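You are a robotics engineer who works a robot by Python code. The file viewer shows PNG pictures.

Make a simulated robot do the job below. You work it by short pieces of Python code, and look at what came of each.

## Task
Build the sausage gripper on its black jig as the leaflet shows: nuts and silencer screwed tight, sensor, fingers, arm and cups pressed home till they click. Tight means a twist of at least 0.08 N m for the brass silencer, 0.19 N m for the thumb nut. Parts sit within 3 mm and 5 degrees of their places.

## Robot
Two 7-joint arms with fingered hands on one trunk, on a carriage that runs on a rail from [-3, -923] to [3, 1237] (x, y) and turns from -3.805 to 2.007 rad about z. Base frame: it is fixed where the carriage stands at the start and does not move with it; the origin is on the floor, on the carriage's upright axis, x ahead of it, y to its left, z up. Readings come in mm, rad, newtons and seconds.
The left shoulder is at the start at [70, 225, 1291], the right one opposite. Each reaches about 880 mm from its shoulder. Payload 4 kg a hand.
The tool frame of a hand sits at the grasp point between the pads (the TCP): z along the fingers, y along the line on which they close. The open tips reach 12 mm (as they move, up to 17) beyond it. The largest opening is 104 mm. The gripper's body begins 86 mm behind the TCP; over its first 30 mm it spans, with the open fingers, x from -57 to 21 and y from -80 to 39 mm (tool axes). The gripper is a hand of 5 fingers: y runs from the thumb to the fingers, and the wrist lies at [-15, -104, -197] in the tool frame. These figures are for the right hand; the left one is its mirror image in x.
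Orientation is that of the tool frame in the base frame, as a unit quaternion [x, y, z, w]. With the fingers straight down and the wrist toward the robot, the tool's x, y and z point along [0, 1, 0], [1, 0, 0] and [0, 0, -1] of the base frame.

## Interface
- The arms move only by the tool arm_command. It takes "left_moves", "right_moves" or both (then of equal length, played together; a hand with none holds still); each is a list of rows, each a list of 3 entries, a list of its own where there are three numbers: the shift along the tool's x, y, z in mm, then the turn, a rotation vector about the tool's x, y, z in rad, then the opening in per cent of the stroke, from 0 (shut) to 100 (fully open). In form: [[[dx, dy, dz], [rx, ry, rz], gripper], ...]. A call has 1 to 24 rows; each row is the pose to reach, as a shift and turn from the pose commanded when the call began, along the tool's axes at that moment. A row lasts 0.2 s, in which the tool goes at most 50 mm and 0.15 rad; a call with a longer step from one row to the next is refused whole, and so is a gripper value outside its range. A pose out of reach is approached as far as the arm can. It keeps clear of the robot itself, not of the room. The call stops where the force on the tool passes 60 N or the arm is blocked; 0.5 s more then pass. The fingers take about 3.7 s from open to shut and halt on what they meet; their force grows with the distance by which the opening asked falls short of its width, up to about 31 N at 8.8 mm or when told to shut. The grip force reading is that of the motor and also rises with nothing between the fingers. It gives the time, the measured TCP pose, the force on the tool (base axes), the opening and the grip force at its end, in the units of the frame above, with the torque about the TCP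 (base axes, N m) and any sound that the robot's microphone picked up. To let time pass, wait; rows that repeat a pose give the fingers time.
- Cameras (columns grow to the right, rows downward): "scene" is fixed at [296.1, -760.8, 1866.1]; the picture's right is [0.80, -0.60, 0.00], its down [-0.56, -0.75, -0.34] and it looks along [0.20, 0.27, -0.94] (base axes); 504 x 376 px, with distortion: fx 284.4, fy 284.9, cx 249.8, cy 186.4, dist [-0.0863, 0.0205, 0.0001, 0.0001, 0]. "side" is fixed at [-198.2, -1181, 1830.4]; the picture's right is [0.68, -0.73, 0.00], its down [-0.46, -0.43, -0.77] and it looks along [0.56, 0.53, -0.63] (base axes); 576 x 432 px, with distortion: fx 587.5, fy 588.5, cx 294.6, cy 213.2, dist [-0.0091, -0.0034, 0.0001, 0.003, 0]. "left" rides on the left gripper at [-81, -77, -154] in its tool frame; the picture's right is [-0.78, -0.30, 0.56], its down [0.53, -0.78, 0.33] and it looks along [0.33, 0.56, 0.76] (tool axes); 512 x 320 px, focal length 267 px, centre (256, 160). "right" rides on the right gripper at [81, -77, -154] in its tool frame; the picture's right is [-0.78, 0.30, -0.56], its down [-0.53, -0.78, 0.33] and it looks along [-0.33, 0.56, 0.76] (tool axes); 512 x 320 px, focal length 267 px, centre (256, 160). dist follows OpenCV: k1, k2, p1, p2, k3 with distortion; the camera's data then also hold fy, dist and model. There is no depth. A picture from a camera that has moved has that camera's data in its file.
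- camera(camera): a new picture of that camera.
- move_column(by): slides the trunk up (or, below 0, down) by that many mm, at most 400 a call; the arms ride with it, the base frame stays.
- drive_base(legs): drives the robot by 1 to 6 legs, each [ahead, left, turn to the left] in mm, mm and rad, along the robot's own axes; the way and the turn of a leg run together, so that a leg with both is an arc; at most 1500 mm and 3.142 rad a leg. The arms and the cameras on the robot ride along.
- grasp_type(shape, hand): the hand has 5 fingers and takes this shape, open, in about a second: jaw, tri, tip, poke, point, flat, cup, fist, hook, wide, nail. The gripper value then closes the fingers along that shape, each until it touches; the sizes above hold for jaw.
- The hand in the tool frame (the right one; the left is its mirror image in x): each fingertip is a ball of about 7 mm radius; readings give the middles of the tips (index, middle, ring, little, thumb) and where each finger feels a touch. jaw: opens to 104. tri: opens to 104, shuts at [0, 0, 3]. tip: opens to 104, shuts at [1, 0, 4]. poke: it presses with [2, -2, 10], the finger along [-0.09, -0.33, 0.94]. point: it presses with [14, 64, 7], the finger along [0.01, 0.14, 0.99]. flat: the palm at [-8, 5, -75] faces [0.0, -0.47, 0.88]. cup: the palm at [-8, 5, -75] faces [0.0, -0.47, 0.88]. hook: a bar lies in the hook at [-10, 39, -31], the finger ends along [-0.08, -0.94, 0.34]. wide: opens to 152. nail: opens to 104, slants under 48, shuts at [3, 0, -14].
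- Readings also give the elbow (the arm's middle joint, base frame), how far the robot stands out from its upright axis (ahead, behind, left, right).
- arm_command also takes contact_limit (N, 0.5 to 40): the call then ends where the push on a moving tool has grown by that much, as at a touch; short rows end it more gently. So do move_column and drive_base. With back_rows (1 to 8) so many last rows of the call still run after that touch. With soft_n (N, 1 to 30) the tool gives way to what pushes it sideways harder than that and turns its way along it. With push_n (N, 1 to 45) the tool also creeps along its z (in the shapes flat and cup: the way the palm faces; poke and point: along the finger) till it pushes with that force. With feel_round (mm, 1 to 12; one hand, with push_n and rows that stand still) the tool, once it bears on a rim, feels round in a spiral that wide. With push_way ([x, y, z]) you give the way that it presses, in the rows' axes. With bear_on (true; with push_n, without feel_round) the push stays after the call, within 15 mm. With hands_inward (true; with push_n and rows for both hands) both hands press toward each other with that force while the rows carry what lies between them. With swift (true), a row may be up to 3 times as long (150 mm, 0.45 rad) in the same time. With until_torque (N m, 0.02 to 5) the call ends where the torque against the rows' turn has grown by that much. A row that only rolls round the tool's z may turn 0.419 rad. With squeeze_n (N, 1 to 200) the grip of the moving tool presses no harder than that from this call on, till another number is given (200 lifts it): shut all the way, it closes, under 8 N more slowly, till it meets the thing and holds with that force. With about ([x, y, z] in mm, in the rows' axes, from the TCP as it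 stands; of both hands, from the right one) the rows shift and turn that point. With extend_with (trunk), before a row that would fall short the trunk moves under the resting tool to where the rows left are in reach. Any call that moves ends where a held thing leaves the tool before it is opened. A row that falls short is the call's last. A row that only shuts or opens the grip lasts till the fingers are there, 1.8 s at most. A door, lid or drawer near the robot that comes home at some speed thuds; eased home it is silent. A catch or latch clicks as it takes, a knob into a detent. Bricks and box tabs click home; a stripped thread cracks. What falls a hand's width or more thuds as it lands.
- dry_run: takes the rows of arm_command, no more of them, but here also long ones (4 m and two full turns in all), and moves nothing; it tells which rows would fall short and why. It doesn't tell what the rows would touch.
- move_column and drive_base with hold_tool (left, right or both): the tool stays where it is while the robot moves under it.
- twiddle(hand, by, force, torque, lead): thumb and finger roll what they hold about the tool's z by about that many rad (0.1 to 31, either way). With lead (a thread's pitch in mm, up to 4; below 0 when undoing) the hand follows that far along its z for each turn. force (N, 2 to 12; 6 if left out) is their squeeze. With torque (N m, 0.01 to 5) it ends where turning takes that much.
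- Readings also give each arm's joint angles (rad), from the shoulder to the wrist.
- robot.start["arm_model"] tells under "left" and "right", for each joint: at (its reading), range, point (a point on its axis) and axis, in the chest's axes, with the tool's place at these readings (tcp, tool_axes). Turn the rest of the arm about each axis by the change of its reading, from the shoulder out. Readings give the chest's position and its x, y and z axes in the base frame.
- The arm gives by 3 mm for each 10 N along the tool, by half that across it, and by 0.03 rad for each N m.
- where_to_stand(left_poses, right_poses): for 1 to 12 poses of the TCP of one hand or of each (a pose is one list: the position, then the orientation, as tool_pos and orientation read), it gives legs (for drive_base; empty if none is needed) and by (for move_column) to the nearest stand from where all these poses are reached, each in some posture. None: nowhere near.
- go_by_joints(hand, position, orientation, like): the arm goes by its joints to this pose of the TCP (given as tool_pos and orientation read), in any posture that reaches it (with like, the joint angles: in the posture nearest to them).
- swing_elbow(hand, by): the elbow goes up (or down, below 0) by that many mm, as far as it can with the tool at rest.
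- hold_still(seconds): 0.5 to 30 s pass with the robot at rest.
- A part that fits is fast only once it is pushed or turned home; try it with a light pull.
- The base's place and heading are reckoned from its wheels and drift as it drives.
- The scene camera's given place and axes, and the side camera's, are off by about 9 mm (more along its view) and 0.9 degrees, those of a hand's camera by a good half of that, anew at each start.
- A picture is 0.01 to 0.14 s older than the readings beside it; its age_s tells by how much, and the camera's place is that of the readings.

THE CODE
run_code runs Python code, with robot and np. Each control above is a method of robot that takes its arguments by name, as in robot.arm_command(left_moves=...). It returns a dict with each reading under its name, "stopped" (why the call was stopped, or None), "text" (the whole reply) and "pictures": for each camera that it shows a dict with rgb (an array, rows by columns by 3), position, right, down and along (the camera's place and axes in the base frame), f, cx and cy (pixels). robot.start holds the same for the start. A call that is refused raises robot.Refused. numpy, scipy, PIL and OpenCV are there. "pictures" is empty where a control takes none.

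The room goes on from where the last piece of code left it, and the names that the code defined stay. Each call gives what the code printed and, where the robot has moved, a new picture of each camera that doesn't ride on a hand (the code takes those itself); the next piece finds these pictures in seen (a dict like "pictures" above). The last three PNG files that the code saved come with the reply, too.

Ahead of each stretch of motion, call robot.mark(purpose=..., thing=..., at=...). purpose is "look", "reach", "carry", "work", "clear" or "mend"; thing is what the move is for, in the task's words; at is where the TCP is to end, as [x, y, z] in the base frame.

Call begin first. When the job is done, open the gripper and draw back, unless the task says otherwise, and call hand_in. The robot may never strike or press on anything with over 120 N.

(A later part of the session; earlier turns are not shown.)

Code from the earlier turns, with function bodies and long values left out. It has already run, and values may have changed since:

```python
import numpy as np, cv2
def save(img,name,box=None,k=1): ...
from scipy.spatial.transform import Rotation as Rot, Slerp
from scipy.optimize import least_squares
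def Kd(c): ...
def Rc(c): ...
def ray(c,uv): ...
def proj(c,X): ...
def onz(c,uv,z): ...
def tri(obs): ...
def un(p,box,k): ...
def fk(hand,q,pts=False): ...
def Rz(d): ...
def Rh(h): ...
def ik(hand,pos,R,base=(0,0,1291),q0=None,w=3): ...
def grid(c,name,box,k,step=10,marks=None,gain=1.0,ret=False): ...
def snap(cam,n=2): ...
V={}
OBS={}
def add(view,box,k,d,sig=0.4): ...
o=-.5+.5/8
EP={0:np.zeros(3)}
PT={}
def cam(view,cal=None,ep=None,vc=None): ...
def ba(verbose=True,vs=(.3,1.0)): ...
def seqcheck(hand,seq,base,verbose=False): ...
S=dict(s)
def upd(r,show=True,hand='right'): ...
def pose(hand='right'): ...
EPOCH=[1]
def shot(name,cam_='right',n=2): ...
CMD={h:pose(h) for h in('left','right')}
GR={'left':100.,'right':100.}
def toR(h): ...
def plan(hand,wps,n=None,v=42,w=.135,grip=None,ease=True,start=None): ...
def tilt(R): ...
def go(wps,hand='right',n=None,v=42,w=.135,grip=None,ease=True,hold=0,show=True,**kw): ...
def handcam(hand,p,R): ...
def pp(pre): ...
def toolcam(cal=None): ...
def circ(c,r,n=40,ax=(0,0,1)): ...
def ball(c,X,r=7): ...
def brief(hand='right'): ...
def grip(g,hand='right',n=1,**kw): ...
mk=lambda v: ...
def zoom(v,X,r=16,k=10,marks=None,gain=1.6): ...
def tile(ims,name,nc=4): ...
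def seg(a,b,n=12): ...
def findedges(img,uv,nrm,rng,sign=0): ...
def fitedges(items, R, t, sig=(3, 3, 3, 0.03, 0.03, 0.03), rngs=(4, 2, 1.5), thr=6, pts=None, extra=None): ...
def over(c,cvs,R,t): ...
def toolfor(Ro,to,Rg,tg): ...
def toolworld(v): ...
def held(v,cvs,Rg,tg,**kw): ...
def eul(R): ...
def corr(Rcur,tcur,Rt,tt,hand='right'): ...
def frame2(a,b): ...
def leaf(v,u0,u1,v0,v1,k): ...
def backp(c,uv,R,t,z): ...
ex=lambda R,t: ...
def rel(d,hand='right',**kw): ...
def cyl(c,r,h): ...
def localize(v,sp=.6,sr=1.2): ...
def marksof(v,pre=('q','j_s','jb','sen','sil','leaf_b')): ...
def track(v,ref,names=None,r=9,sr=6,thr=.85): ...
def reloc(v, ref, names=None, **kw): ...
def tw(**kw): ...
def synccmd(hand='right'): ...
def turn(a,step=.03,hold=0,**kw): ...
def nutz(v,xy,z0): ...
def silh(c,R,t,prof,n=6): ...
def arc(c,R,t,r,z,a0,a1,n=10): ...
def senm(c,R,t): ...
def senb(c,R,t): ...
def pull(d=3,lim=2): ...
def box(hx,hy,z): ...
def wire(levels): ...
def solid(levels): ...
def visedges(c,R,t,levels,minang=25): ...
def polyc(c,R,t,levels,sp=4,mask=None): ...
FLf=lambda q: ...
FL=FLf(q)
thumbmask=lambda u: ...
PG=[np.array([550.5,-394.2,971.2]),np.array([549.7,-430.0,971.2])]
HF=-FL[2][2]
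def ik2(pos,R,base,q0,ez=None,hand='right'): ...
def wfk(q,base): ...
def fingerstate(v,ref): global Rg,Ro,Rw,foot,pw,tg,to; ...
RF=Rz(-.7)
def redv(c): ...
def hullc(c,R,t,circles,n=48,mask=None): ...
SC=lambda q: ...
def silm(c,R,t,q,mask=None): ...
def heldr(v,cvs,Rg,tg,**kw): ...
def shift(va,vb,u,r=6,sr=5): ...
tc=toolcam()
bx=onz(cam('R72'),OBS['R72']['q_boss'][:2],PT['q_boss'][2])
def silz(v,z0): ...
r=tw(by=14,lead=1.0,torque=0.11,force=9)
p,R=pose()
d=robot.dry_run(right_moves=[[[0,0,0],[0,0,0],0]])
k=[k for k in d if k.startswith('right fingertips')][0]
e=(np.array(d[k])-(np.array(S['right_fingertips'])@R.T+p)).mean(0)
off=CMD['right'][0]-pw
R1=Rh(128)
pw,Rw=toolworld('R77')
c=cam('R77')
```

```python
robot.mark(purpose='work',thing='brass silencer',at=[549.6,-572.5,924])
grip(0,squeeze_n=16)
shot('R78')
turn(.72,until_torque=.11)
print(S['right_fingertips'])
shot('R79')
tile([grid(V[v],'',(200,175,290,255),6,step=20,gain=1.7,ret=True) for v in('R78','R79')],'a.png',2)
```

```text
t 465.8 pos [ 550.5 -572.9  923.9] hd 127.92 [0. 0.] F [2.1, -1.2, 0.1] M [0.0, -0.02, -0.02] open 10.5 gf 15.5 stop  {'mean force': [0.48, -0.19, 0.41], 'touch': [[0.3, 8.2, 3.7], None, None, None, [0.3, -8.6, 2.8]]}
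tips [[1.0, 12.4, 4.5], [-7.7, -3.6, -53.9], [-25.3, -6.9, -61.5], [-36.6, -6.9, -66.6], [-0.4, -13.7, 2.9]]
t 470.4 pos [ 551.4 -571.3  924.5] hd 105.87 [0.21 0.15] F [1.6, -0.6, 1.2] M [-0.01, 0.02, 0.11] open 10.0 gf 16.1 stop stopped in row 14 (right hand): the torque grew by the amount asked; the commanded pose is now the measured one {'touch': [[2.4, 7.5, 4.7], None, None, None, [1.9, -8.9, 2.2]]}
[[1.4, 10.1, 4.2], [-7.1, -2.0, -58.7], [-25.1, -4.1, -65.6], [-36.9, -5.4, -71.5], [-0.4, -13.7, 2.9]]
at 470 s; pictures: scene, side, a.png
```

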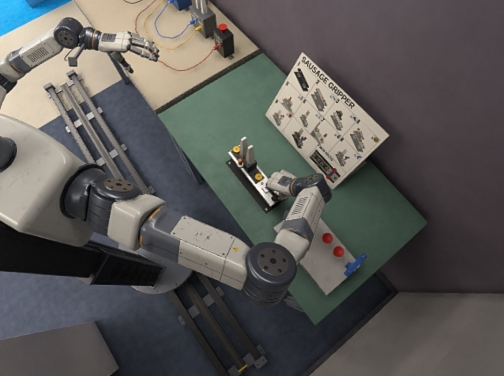

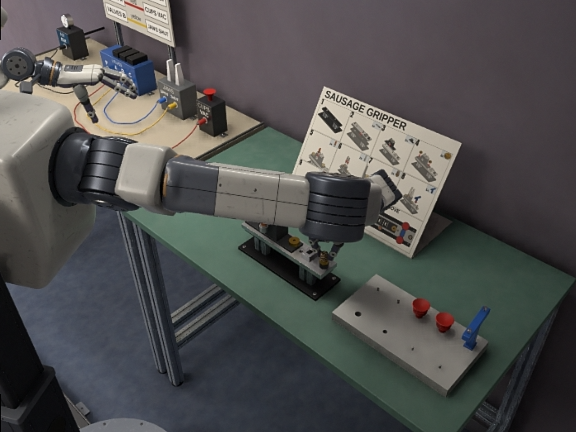

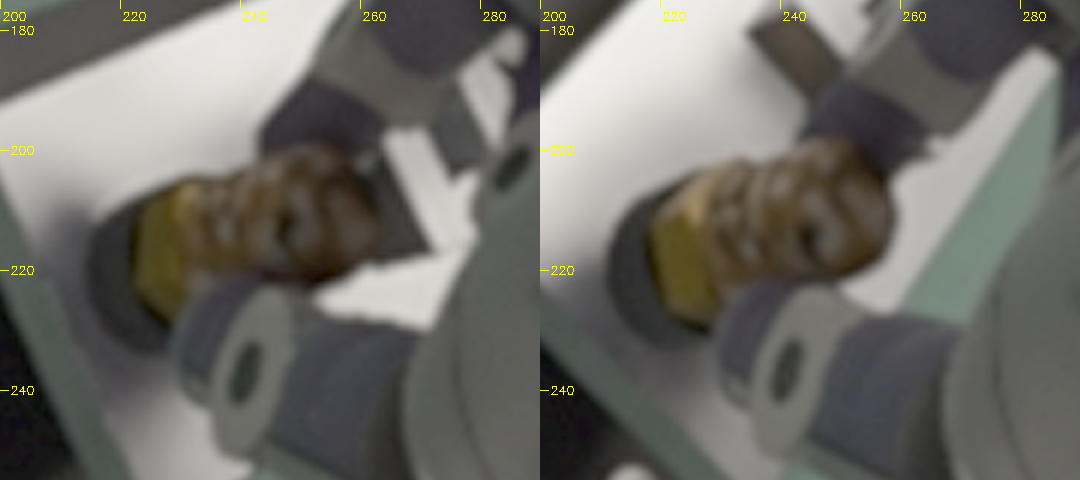

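```python
a1=tri([(cam('side0'),(966/9+360+o,793/9+240+o)),(cam('scene0'),un((833,1162),(180,40),5)),(cam('R21'),(1190/3.5,993/3.5))]);print(a1,onz(cam('side0'),(1137/9+360+o,608/9+240+o),a1[0][2]),onz(cam('scene0'),un((926,1079),(180,40),5),a1[0][2]))
CMD['right']=pose()
robot.mark(purpose='clear',thing='brass silencer',at=[575,-590,995])
grip(30)
CMD['right']=pose();p0=CMD['right'][0]
go([(p0+[0,-2,28],104),((585,-595,1000),90)],grip=60,v=25)
shot('R80')
robot.mark(purpose='reach',thing='blue arm',at=[608,-909,918])
hb=S['robot x, y, heading'][2];D=260
r=robot.drive_base(legs=[[-D*np.sin(hb),-D*np.cos(hb),0]]);upd(r,False);brief();print(S['robot x, y, heading'])
EPOCH[0]=2;EP[2]=np.zeros(3)
for h in('left','right'): CMD[h]=pose(h)
upd(robot.grasp_type(shape='tri',hand='right'),False);GR['right']=100;brief();print(S['right_joint angles'])
shot('R81');shot('L81','left')
grid(V['R81'],'a.png',(0,0,400,320),3.4,step=20,gain=1.3,marks=marksof('R81',('q_b','j_s','jb','n2','k','t_','cup','leaf')))
grid(V['L81'],'b.png',(200,0,512,320),2.5,step=20,gain=1.3)
```

```text
(array([ 573.028, -911.251,  928.095]), [3.2, 4.3, 2.4]) [ 648.454 -913.691  928.095] [ 652.121 -910.316  928.095]
t 471.9 pos [ 551.4 -571.3  924.5] hd 105.87 [0.1  0.13] F [-0.3, -0.3, -0.4] M [0.01, -0.01, -0.02] open 31.5 gf 0.2 stop  {'mean force': [0.32, 0.08, 0.24]}
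tips [[0.0, 23.5, 3.9], [-9.4, -4.5, -47.9], [-24.8, -8.5, -57.6], [-36.5, -8.3, -62.3], [0.3, -23.9, 3.1]]
t 473.4 pos [ 584.6 -595.5 1000.4] hd 90.11 [-0.11 -0.  ] F [-0.4, -0.2, -0.5] M [0.02, -0.02, -0.02] open 60.4 gf 0.0 stop  {}
t 476.0 pos [ 583.9 -854.3 1000.8] hd 90.11 [-0.11 -0.  ] F [-0.8, -0.4, -0.4] M [-0.01, 0.01, -0.02] open 60.4 gf 0.0 stop  {}
[-2.9, -559.9, 0.483]
t 476.9 pos [ 584.3 -855.8 1000. ] hd 90.11 [-0.11 -0.  ] F [0.5, -0.1, 0.2] M [0.0, 0.01, -0.01] open 97.3 gf 0.0 stop  {}
[0.717, 1.714, -1.133, 1.543, 2.41, -1.066, -1.583]
at 477 s; pictures: scene, side, a.png, b.png
```

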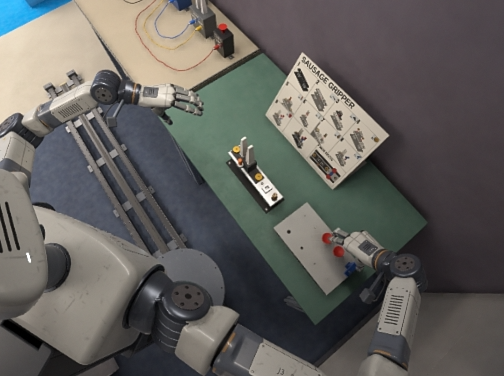

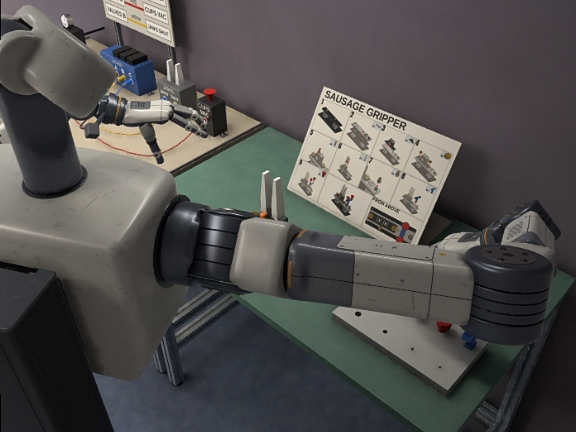

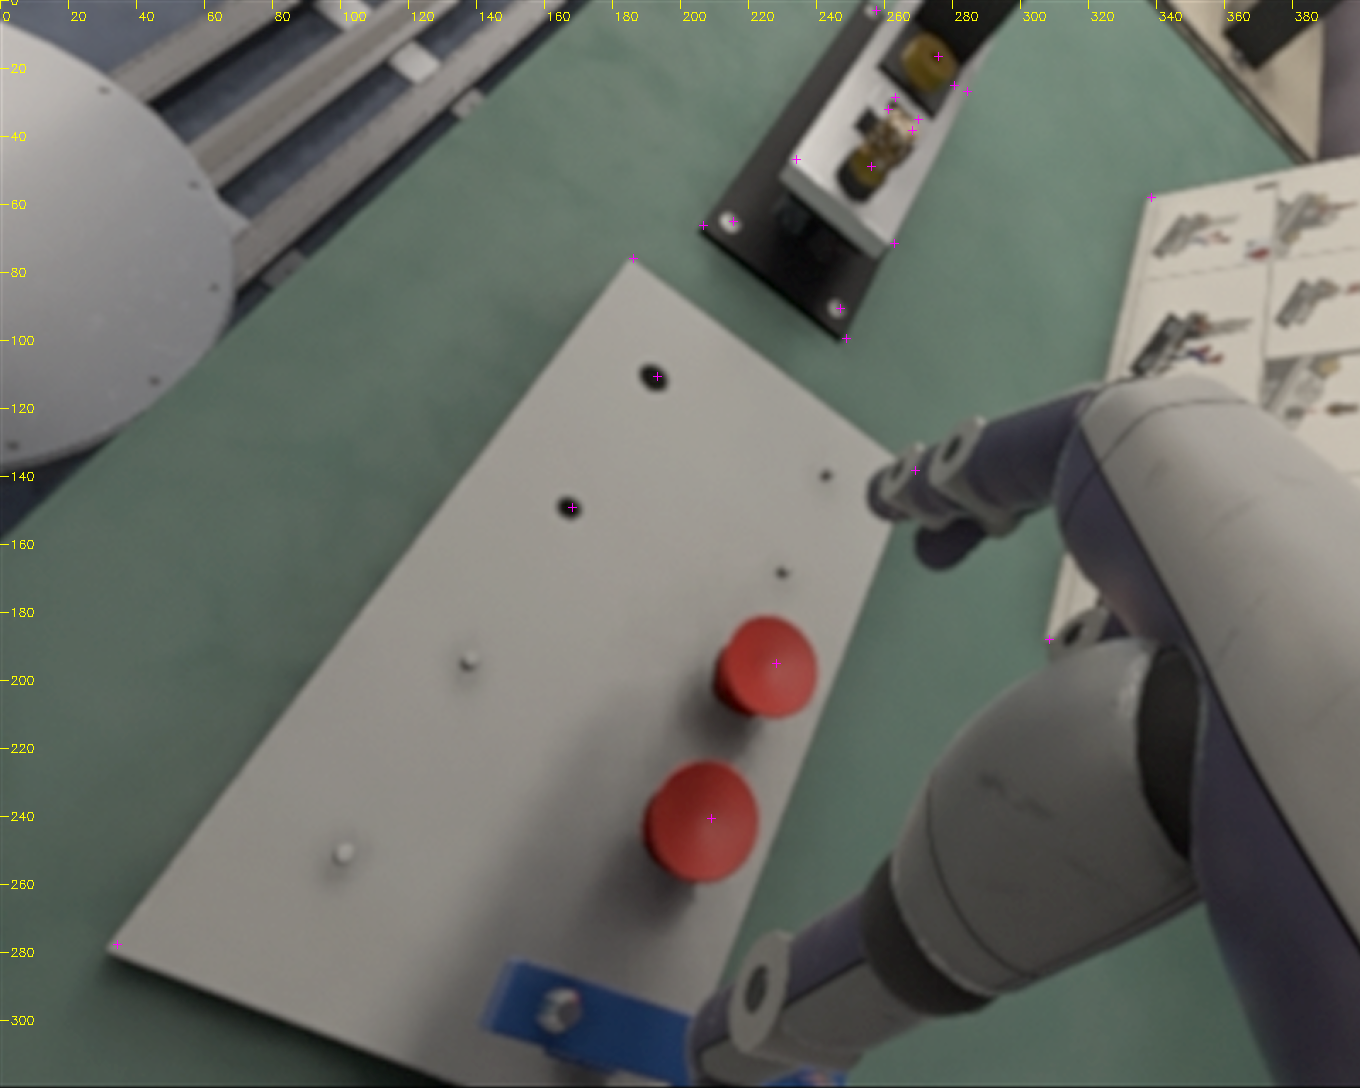

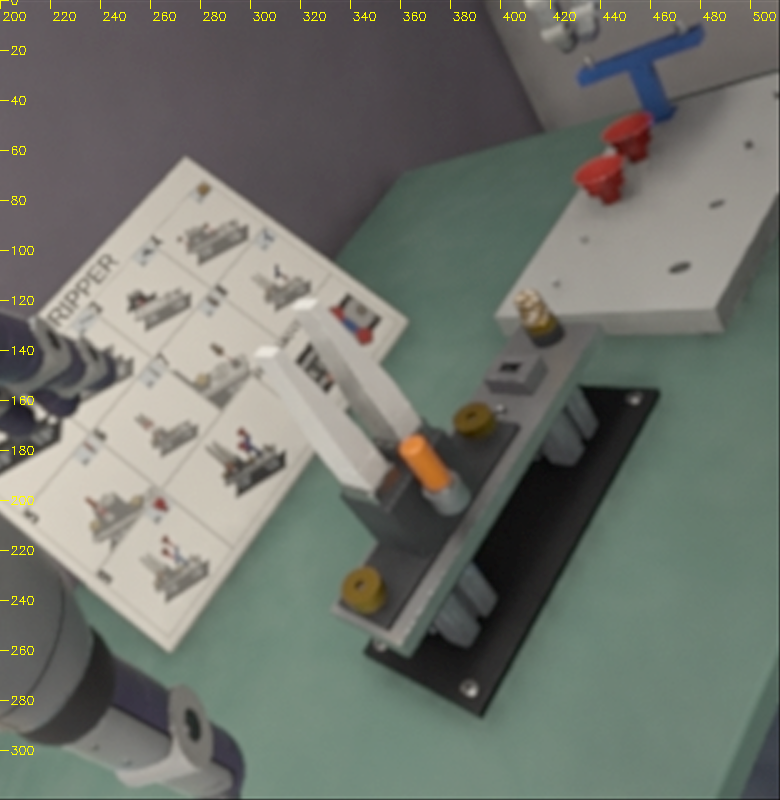

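```python
add('R81',(0,0),3.4,{'t_nl':(631,257),'t_nr':(105,947),'t_h1':(654,377),'t_h2':(569.5,508),'j_s_nr':(730,222,.7),'j_s_fr':(838,308,.7),'jb_nr':(701,228,.8),'jb_fr':(843,338,.8),'leaf_bl':(1147,197),'leaf_br':(1046,640,.8),'a_p1':(566,1012,.5),'a_c1':(512,957,.8),'a_c2':(493,1029,1)},.45)
add('L81',(200,0),2.5,{'leaf_tr':(185,156),'leaf_br':(410,322),'leaf_bl':(171,653),'t_fl':(495,315),'t_nl':(716,309,.8),'t_h1':(680,267.5),'t_h2':(717,204),'j_s_nl':(469,688,.7),'j_s_nr':(635,397,.7),'jb_nl':(483,714,.8),'jb_nr':(660,389,.8),'a_p1':(680,23,.8),'a_p2':(589,59,.8)},.5)
ns=[(v,n) for v in('R81','L81') for n in OBS[v] if n in PT]
def f(x):
    ep=dict(EP);ep[2]=x;return np.concatenate([(proj(cam(v,ep=ep),PT[n])[0]-OBS[v][n][:2])/OBS[v][n][2]*(1 if v[0]=='R' else .4) for v,n in ns])
EP[2]=least_squares(f,np.zeros(3)).x;print(EP[2],localize('R81'),localize('L81',1,3))
print(tri([(cam(v),OBS[v]['a_p1'][:2]) for v in('R81','L81')]+[(cam('side0'),(966/9+360+o,793/9+240+o))]),tri([(cam('L81'),OBS['L81']['a_p2'][:2]),(cam('side0'),(1137/9+360+o,608/9+240+o)),(cam('R21'),(1190/3.5,993/3.5))][:2]))
c=cam('L81');grid(V['L81'],'a.png',(290,0,512,300),4,step=20,gain=1.3,marks=marksof('L81',('q_b','q_f','j_s','n1','n2','k','sn'))+sum([over(c,polyc(c,RF,g+[0,0,HF-14.6],FL),RF,g+[0,0,HF-14.6]) for g in PG],[]))
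grid(V['R80'],'b.png',(100,60,340,320),4,step=20,gain=1.3,marks=marksof('R80',('q_b','q_f','j_s','n1','n2','k','sn','q_hs','t_')))
```

```text
[0.585 0.542 1.306] [-0.014  0.002 -0.102  0.321 -0.236  0.167] [-0.323  0.038  0.564 -0.592 -1.211 -2.76 ]
(array([ 577.116, -914.55 ,  927.419]), [2.2, 0.8, 2.1]) (array([ 650.264, -913.035,  925.152]), [0.7, 0.7])
at 477 s; pictures: a.png, b.png
```

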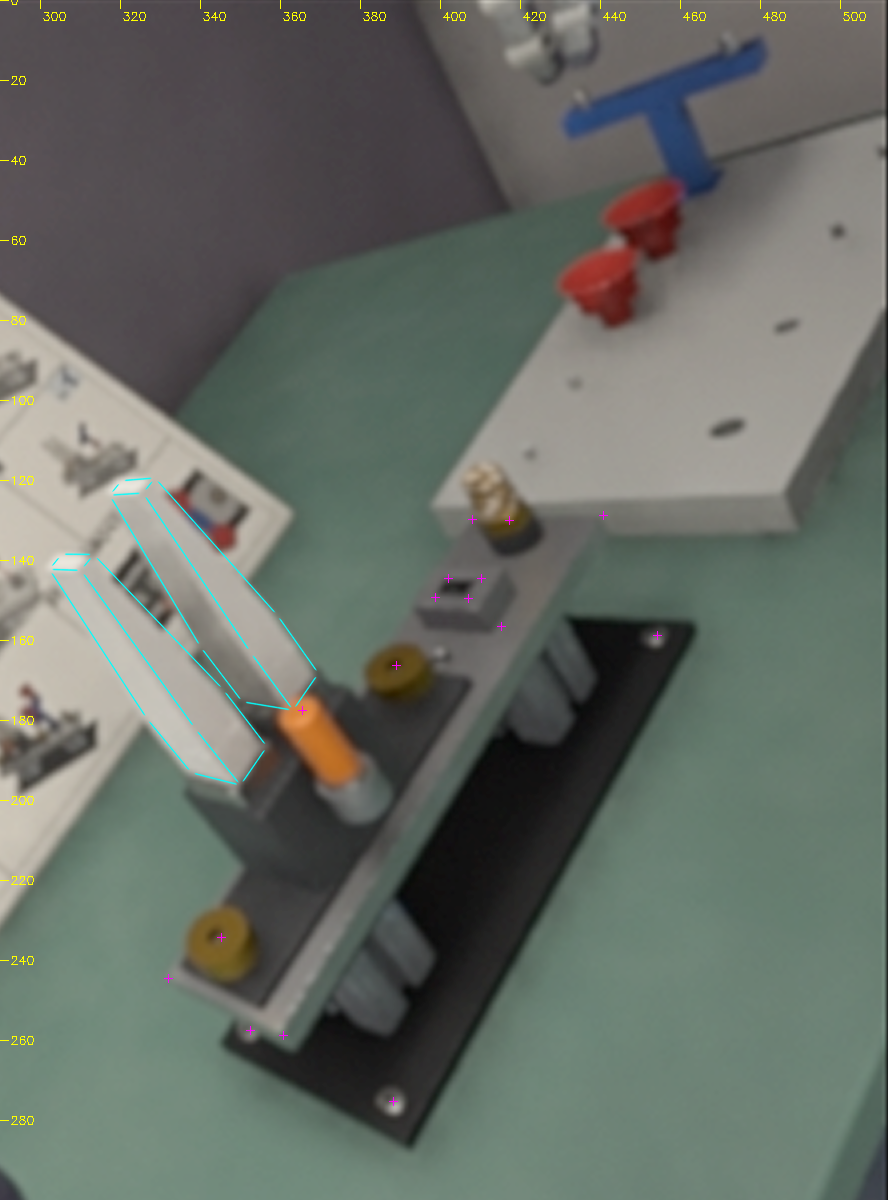

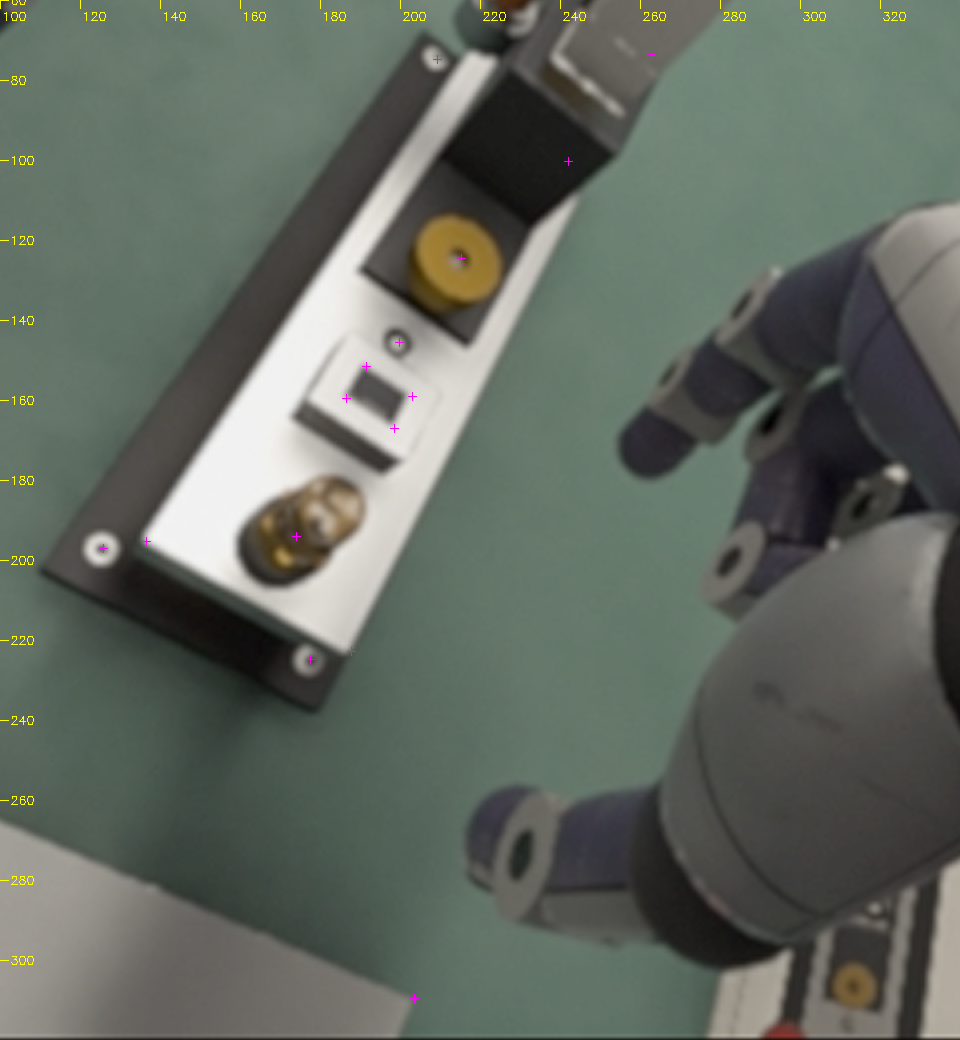

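```python
go([((611,-913,958),90)],grip=42,v=16,hold=2);print(S['right_fingertips'],S['right_joint angles'])
shot('R82');shot('L82','left');shot('side82','side')
grid(V['R82'],'a.png',(0,20,340,320),4,step=20,gain=1.4,marks=marksof('R82',('t_','cup')))
tile([grid(V['side0'],'',(450,298,500,358),10,gain=1.5,ret=True),grid(V['L81'],'',(420,0,490,84),500/70+1e-6,gain=1.5,ret=True),grid(V['scene0'],'',(336,244,376,292),12.5,gain=1.3,ret=True)],'b.png',3)
```

```text
t 478.9 pos [ 610.5 -913.9  958.3] hd 90.11 [-0.11 -0.  ] F [0.3, -0.1, 1.3] M [0.01, 0.0, -0.04] open 43.5 gf 0.0 stop  {'mean force': [0.58, -0.17, 0.25]}
[[7.6, 29.2, 4.4], [-8.6, 29.6, 3.5], [-25.3, -7.2, -55.3], [-36.3, -7.9, -62.5], [0.6, -29.2, 2.9]] [0.689, 1.595, -1.176, 1.227, 2.473, -1.175, -1.798]
at 479 s; pictures: scene, side, a.png, b.png
```

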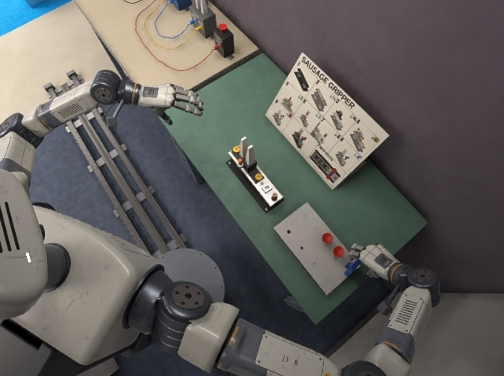

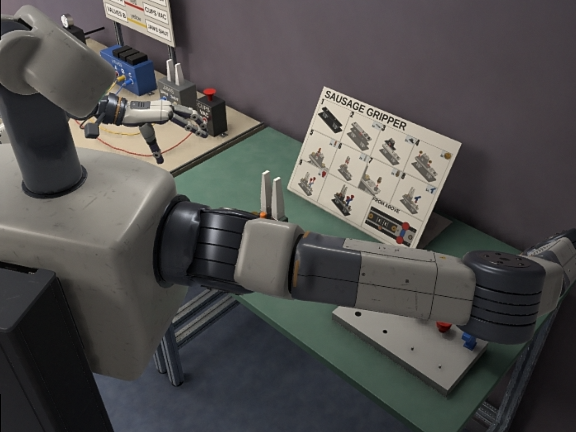

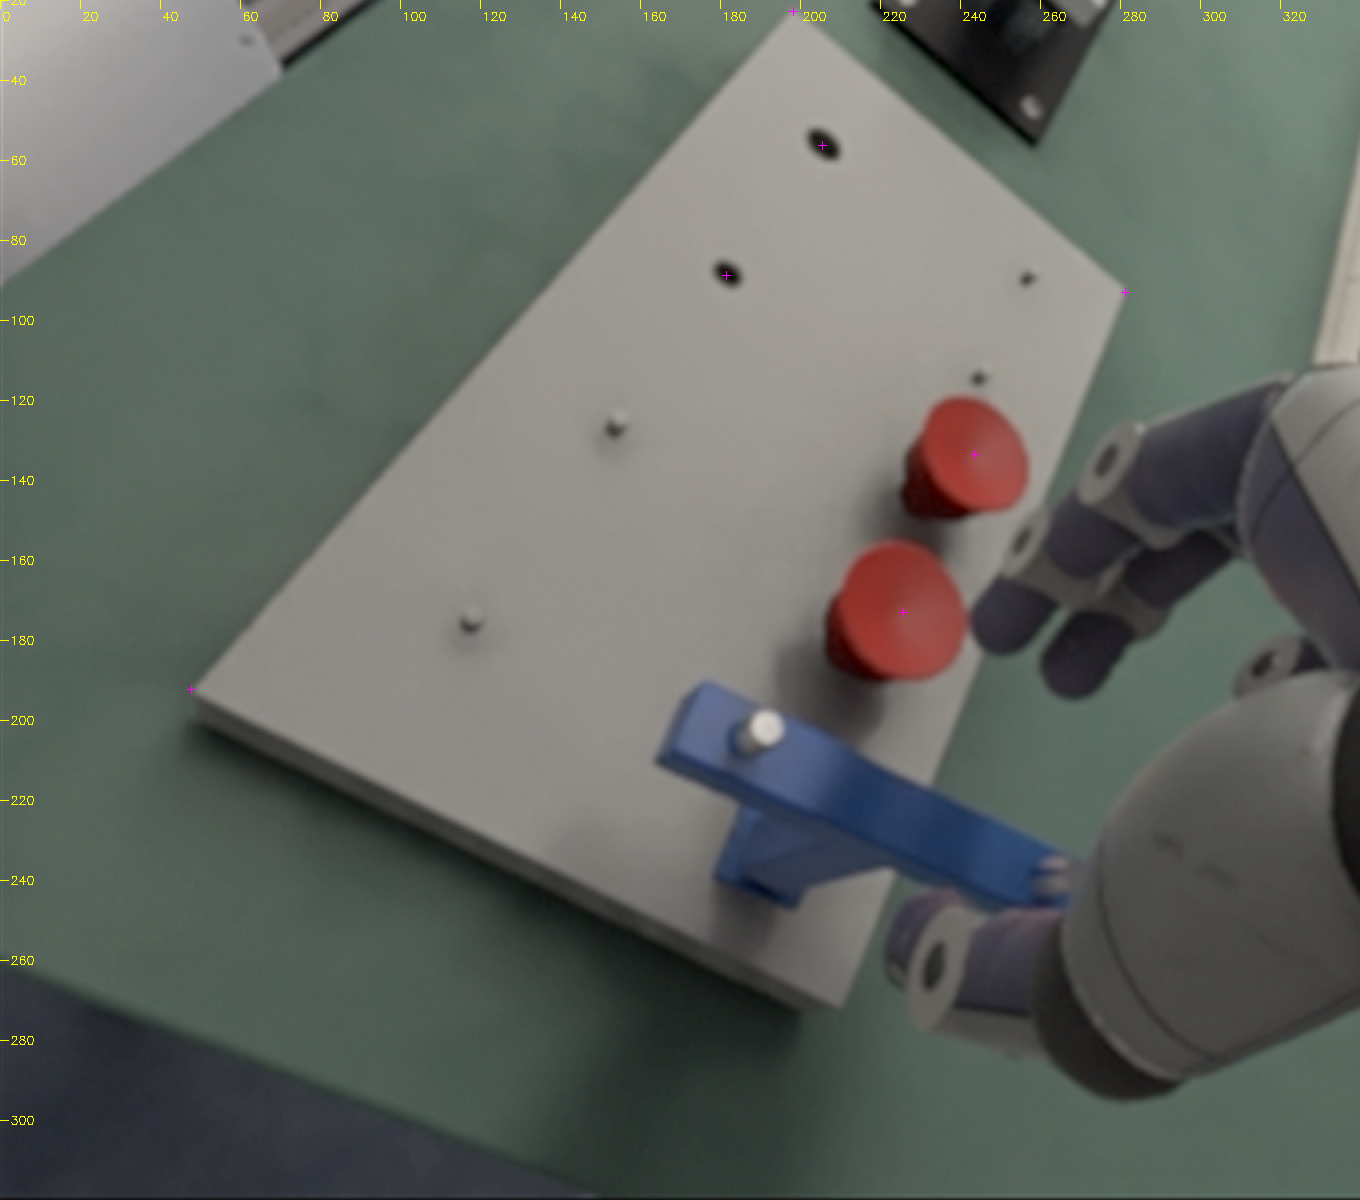

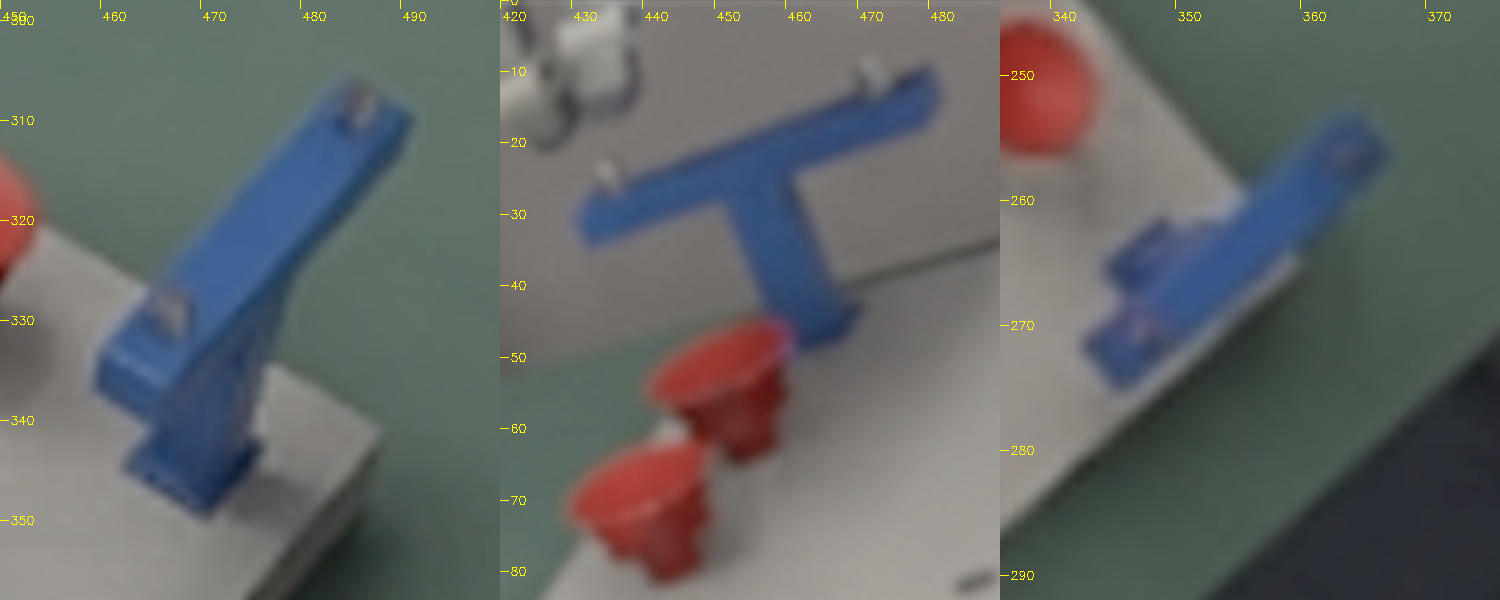

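```python
add('R82',(0,20),4,{'t_nr':(192,689),'t_h1':(824,144),'t_h2':(728,274),'t_fl':(1128,290),'j_s_fr':(1033,105,.8),'jb_fr':(1036,143,.8),'a_p1':(766,729,.4)},.45);print(localize('R82'))
def bluev(c):
    c=dict(c);im=c['rgb'].astype(float);g=np.clip(60+(im[...,2]-.5*im[...,0]-.5*im[...,1])*3,0,255);c['rgb']=np.repeat(g[...,None],3,2).astype(np.uint8);return c
AL=lambda q:[[(q[0],q[1],0),(q[0],q[1],-q[2])],[(q[3],q[4],-q[2]),(q[3],q[4],-q[7])],[(q[5],q[6],-q[7]),(q[5],q[6],-q[8])]]
def unionsamples(c,R,t,parts,mask=None,sp=4):
    Vs=[solid(L)[0] for L in parts];U=[proj(c,v@R.T+t).astype(np.float32) for v in Vs];H=[cv2.convexHull(u,returnPoints=False)[:,0] for u in U];out=[]
    for k in range(len(parts)):
        for a,b in zip(H[k],np.roll(H[k],-1)):
            L_=np.linalg.norm(U[k][a]-U[k][b])
            if L_<4: continue
            w=np.linspace(1.5/L_,1-1.5/L_,max(2,int(L_/sp)+1))[:,None];u=proj(c,(Vs[k][a]*(1-w)+Vs[k][b]*w)@R.T+t)
            ok=np.array([all(cv2.pointPolygonTest(U[j][H[j]],(float(x),float(y)),True)<-1 for j in range(len(parts)) if j!=k) for x,y in u])
            if mask is not None: ok&=mask(u)
            if ok.sum()>1: out.append((k,a,b,w[ok]))
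    return out
def unionc(c,R,t,parts,mask=None,sp=4):
    Vs=[solid(L)[0] for L in parts];return [Vs[k][a]*(1-w)+Vs[k][b]*w for k,a,b,w in unionsamples(c,R,t,parts,mask,sp)]
q=np.r_[50,8,11,9,7,12,10,70,74,612,-913,917,0,0,0]
hm={'R82':lambda u:(u[:,0]<257)&~((u[:,0]>218)&(u[:,1]>238)),'R81':lambda u:u[:,0]<200,'R52':lambda u:u[:,1]>284,'R21':lambda u:u[:,1]>286,'side0':None,'scene0':None,'L81':lambda u:(u[:,0]>462)|(u[:,1]<43)}
for rng in(4,3,2,1.5):
    D=[];R_=Rot.from_rotvec(np.radians(q[12:])).as_matrix();Vs=[solid(L)[0] for L in AL(q)]
    for v in hm:
        c=bluev(cam(v))
        for k,a,b,w in unionsamples(c,R_,q[9:12],AL(q),hm[v]):
            uv=proj(c,(Vs[k][a]*(1-w)+Vs[k][b]*w)@R_.T+q[9:12]);nr=(uv[-1]-uv[0])[::-1]*[1,-1];nr=np.tile(nr/np.linalg.norm(nr),(len(w),1))
            off,m=findedges(c['rgb'],uv,nr,rng);ok=m>10
            if ok.any(): D.append((c,k,a,b,w[ok],(uv+off[:,None]*nr)[ok],nr[ok]*(1 if v[0]=='R' else .6)))
    def f(x):
        Vs=[solid(L)[0] for L in AL(x)];R_=Rot.from_rotvec(np.radians(x[12:])).as_matrix();z=np.concatenate([((proj(c,(Vs[k][a]*(1-w)+Vs[k][b]*w)@R_.T+x[9:12])-u)*nr).sum(1) for c,k,a,b,w,u,nr in D])/.5
        return np.r_[z/(1+z**2)**.35,(x-q)/3]
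    q=least_squares(f,q).x
print(q);AP=AL(q);RA=Rot.from_rotvec(np.radians(q[12:])).as_matrix();TA=q[9:12].copy()
X=tri([(cam(v),OBS[v]['a_p1'][:2]) for v in('R81','R82','L81')]);print(X,RA.T@(X[0]-TA))
tile([zoom(v,TA-[0,0,25],r=rr,k=350/(2*rr)+1e-6,gain=1.4,marks=over(cam(v),unionc(cam(v),RA,TA,AP,hm[v]),RA,TA)) for v,rr in[('R82',56),('R52',40),('side0',28),('L81',32)]],'a.png',4)
```

```text
[-0.092  0.018 -0.375 -0.578  0.24  -0.245]
[  47.158    7.679   12.398    7.82     6.049   11.409    9.42    70.439   71.682  613.86  -913.798  916.564   -0.017    0.089    3.998]
(array([ 578.303, -916.59 ,  926.207]), [0.3, 0.6, 0.9]) [-35.68   -0.308   9.587]
at 479 s; pictures: a.png
```

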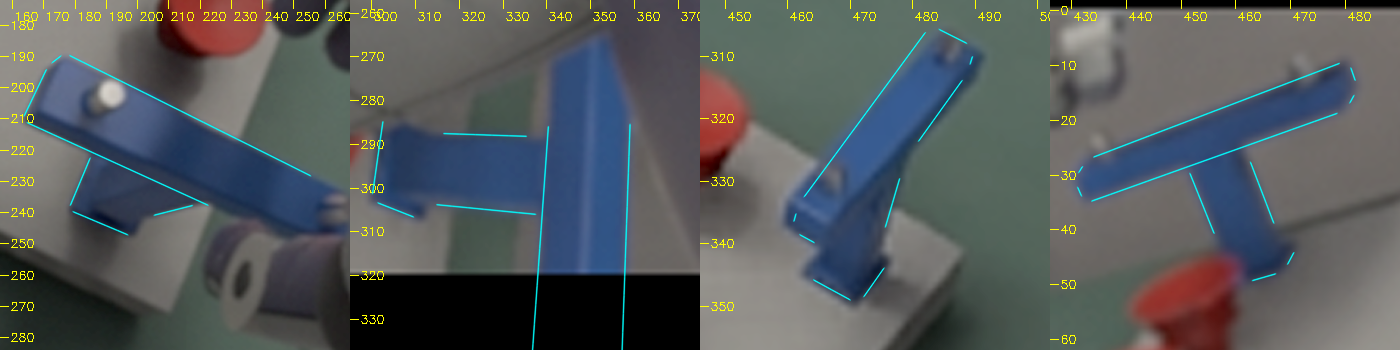

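```python
pw,Rw=toolworld('R82');p,R=corr(Rw,pw,Rh(93.7),np.array([613.6,-913.6,913.3]))
go([(p,R)],v=9)
shot('R83');pw,Rw=reloc('R83','R82');c=bluev(cam('R83'))
am=lambda u:(u[:,0]<262)&~((u[:,0]>216)&(u[:,1]>236))
it=[(c,unionc(c,RA,TA,AP,am))]+[(bluev(cam(v)),unionc(cam(v),RA,TA,AP,hm[v])) for v in('R82','R52','L81','R81')]
RA2,TA2=fitedges(it,RA,TA,sig=(2,2,1,.02,.02,.05),thr=10,rngs=(3,2,1.5));print(eul(RA2),Rw.T@(TA2-pw))
grid(V['R83'],'a.png',(150,140,320,280),6,step=20,gain=1.5,marks=over(c,unionc(c,RA2,TA2,AP,am)+[circ((-36,0,9.6),3)],RA2,TA2))
```

```text
t 480.4 pos [ 612.  -915.4  913.2] hd 93.09 [-0.    0.11] F [-0.2, 0.4, 0.0] M [0.0, 0.01, -0.02] open 44.0 gf 0.1 stop  {}
reloc [-0.95 -1.14  0.37  0.26  0.61  1.69] {'t_nr': 0.4, 't_h1': 0.1, 't_h2': 0.1, 't_fl': 0.1, 'j_s_fr': 0.5, 'jb_fr': 0.0}
fit n 216 mad 0.26 t [ 613.98 -913.74  916.68] drot deg [0.02 0.1  0.07] sd [0.11 0.09 0.13] [0.12 0.15 0.15]
[ 4.07  0.19 -0.  ] [-1.107 -0.155 -3.367]
at 480 s; pictures: scene, side, a.png
```

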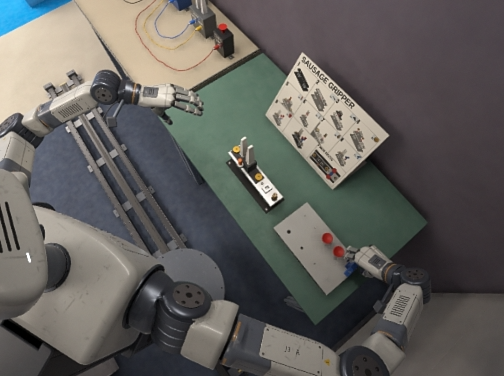

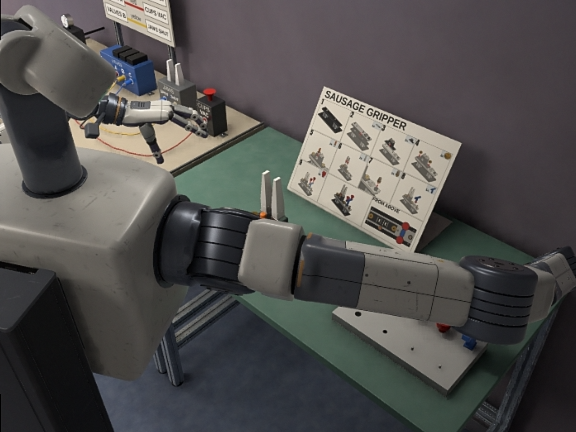

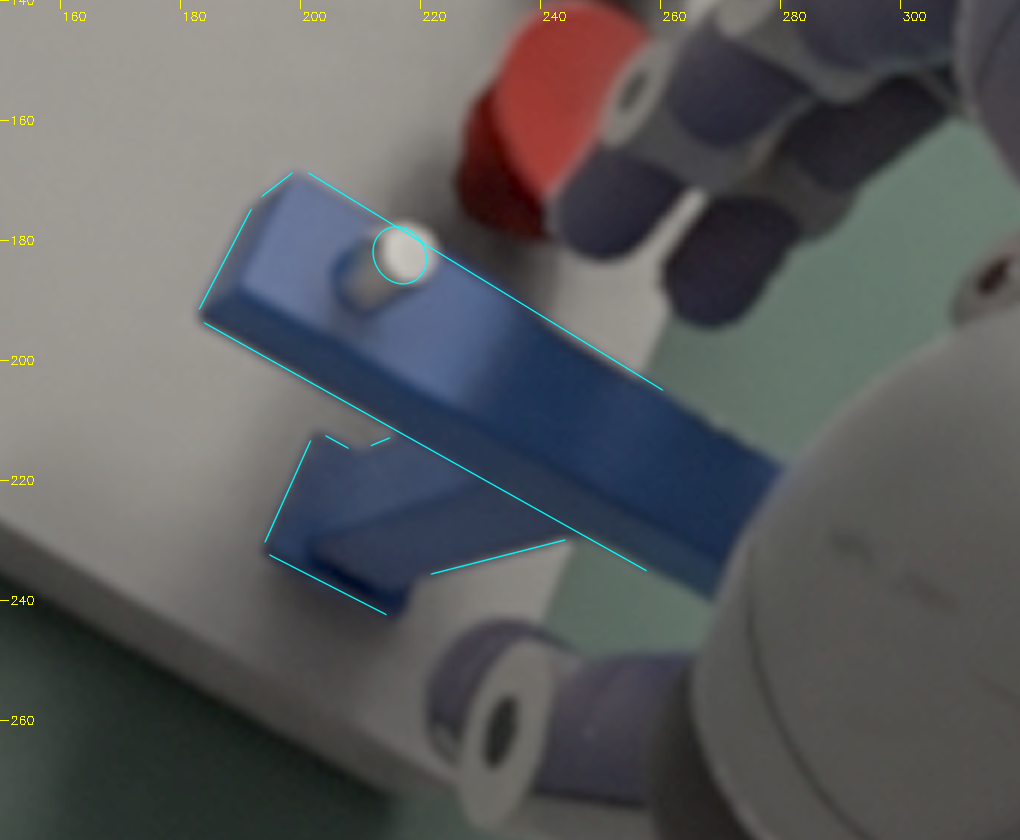

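```python
Rg,tg=Rw.T@RA2,Rw.T@(TA2-pw)
def heldb(v,Rg,tg,**kw):
    c=toolcam();c['rgb']=V[v]['rgb'];c=bluev(c);return fitedges([(c,unionc(c,Rg,tg,AP,am2,sp=3))],Rg,tg,thr=10,**kw)
am2=lambda u:(u[:,0]<232)&~((u[:,0]>222)&(u[:,1]>215))&(np.hypot(u[:,0]-217,u[:,1]-181)>9)
heldb('R83',Rg,tg,sig=(1,1,.3,.05,.05,.05),rngs=(2,1.5))
grip(0,squeeze_n=18)
robot.mark(purpose='carry',thing='blue arm',at=[549.7,-530.2,975])
rel([0,0,32],v=6,contact_limit=8)
shot('R84');shot('L84','left');shot('side84','side')
Rg,tg=heldb('R84',Rg,tg,sig=(1,1,.5,.05,.05,.05),rngs=(5,3,2,1.5));pw,Rw=reloc('R84','R82');Ro,to=Rw@Rg,pw+Rw@tg;print(to,eul(Ro))
tang=[box(7,5.3,-73),box(7,5.3,-85)]
tile([zoom(v,to-[0,0,40],r=rr,k=440/(2*rr)+1e-6,gain=1.5,marks=m and over(cam(v),unionc(cam(v),Ro,to,AP,am2 if v[0]=='R' else None)+tang,Ro,to)) for m in(None,1) for v,rr in[('R84',56),('L84',32),('side84',28)]],'a.png',3)
```

```text
fit n 53 mad 0.26 t [-1.25 -0.05 -3.37] drot deg [ 0.11 -0.08  0.08] sd [0.15 0.39 0.29] [0.34 0.19 0.54]
t 482.5 pos [ 612.3 -915.4  913.4] hd 93.09 [0. 0.] F [0.7, 0.0, 0.1] M [-0.02, 0.02, -0.03] open 12.8 gf 18.4 stop  {'mean force': [0.0, -0.01, 0.21], 'touch': [[8.6, 10.0, 2.6], [-8.2, 10.2, 3.2], None, None, [-0.2, -5.9, 3.0]]}
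tips [[8.3, 13.9, 4.6], [-7.8, 14.6, 2.6], [-25.3, -6.9, -60.0], [-36.3, -7.5, -66.0], [0.4, -11.3, 2.1]]
t 484.4 pos [ 612.3 -915.1  945.3] hd 93.09 [-0.11 -0.  ] F [-0.1, 0.2, -0.3] M [-0.01, 0.01, -0.02] open 12.6 gf 18.1 stop  {'touch': [[7.6, 9.8, 2.9], [-8.8, 9.5, 3.0], None, None, [-0.2, -6.2, 3.0]]}
fit n 53 mad 0.32 t [-0.83  0.95 -3.38] drot deg [1.5  0.22 1.76] sd [0.17 0.45 0.47] [0.38 0.2  0.58]
reloc [-0.71 -0.83 -0.39 -1.09  0.69  1.13] {'t_nr': 0.1, 't_h1': 0.2, 't_h2': 0.1, 't_fl': 0.1, 'j_s_fr': 0.1, 'jb_fr': 0.1}
[ 614.095 -912.732  948.444] [ 2.31  0.35 -1.5 ]
at 484 s; pictures: scene, side, a.png
```

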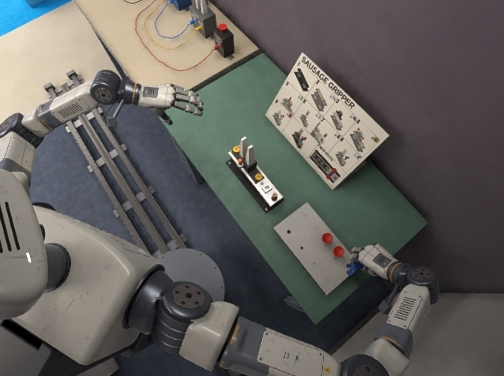

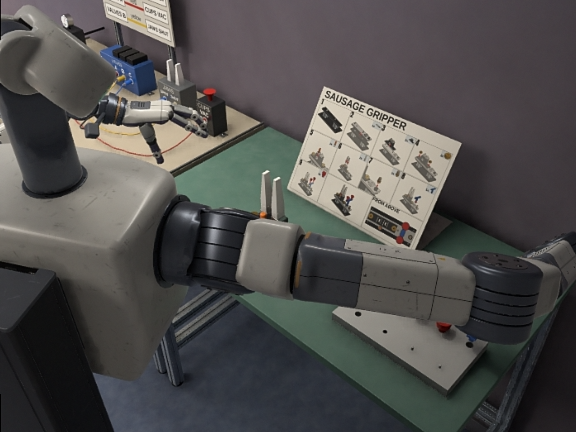

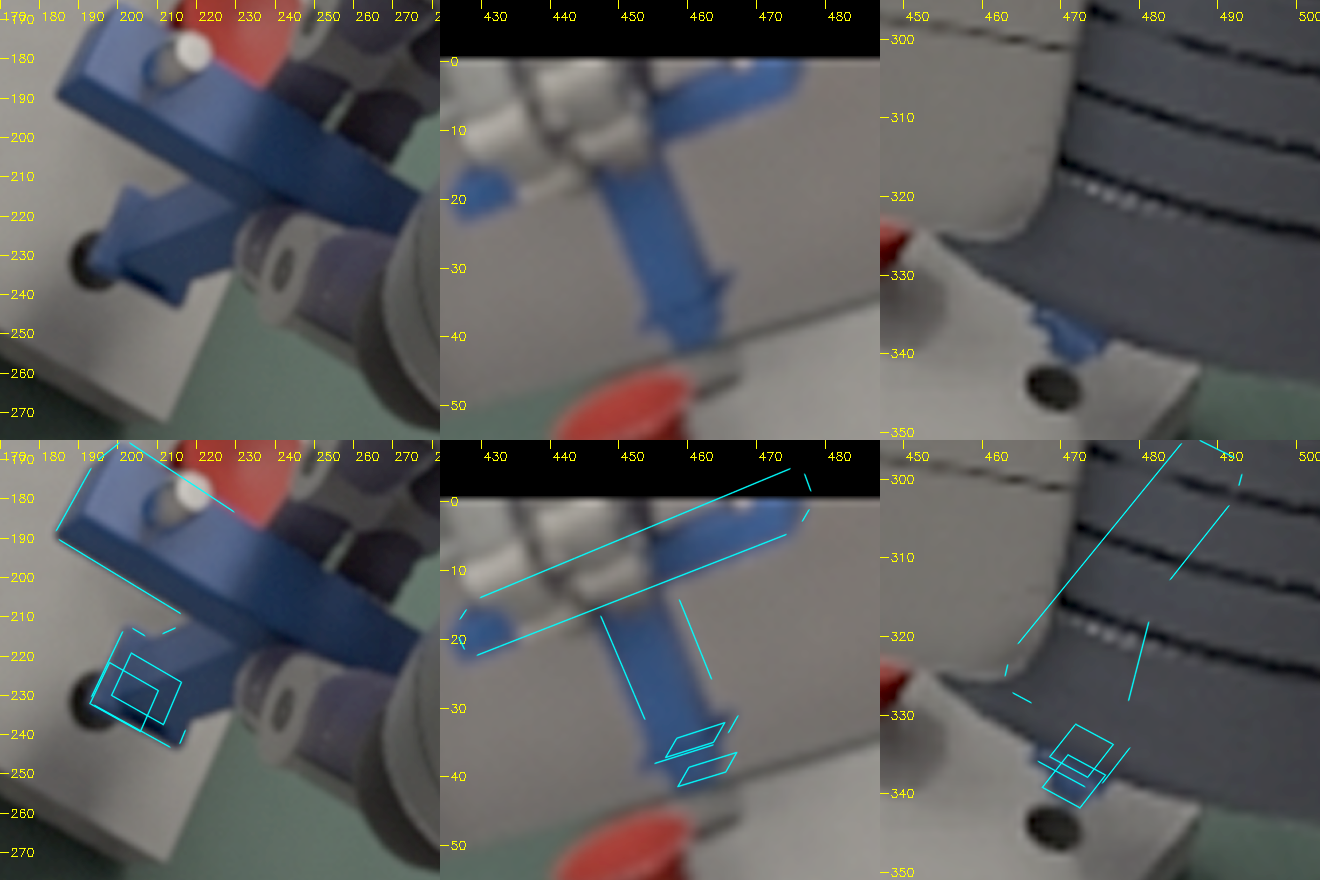

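```python
KC=np.mean([PT[k] for k in('k1','k2','k3','k4')],0);RK=Rz(-.5)
p,R=toolfor(RK,KC+[26,-1,85+14],Rg,tg);p,R=corr(Rw,pw,R,p)
wps=[((612,-860,1005),91),((600,-620,1025),R),(p,R)]
rows,_,_=plan('right',wps+[(p+[-26,0,-30],R)]);d=robot.dry_run(right_moves=rows);print(d['text'].split('\n')[0])
if 'every row is in reach' in d['text']:
    go(wps,v=38);print(S['right_joint angles'],S['right_elbow'])
    shot('R85');shot('L85','left');Rg,tg=heldb('R85',Rg,tg,sig=(1,1,.5,.05,.05,.05),rngs=(4,3,2,1.5))
    grid(V['R85'],'a.png',(70,60,300,310),4.6,step=20,gain=1.4,marks=marksof('R85',('q_b','q_m','j_s','jb','n2','k','q_hs'))+over(tc,unionc(tc,Rg,tg,AP,am2),Rg,tg))
```

```text
every row is in reach
t 487.1 pos [ 574.6 -532.7 1002.1] hd 90.69 [ 1.49 -0.45] F [0.1, 0.6, -0.1] M [0.0, -0.01, -0.01] open 12.0 gf 18.1 stop  {'touch': [[7.6, 8.8, 3.3], [-8.0, 9.5, 2.2], None, None, [-0.2, -6.0, 2.9]]}
[0.965, 1.107, -1.084, 1.801, 1.646, -0.972, -0.579] [432.7, -919.7, 1203.5]
fit n 58 mad 0.16 t [-0.97  1.26 -3.48] drot deg [-0.08 -0.21 -0.05] sd [0.17 0.39 0.46] [0.33 0.19 0.51]
at 487 s; pictures: scene, side, a.png
```

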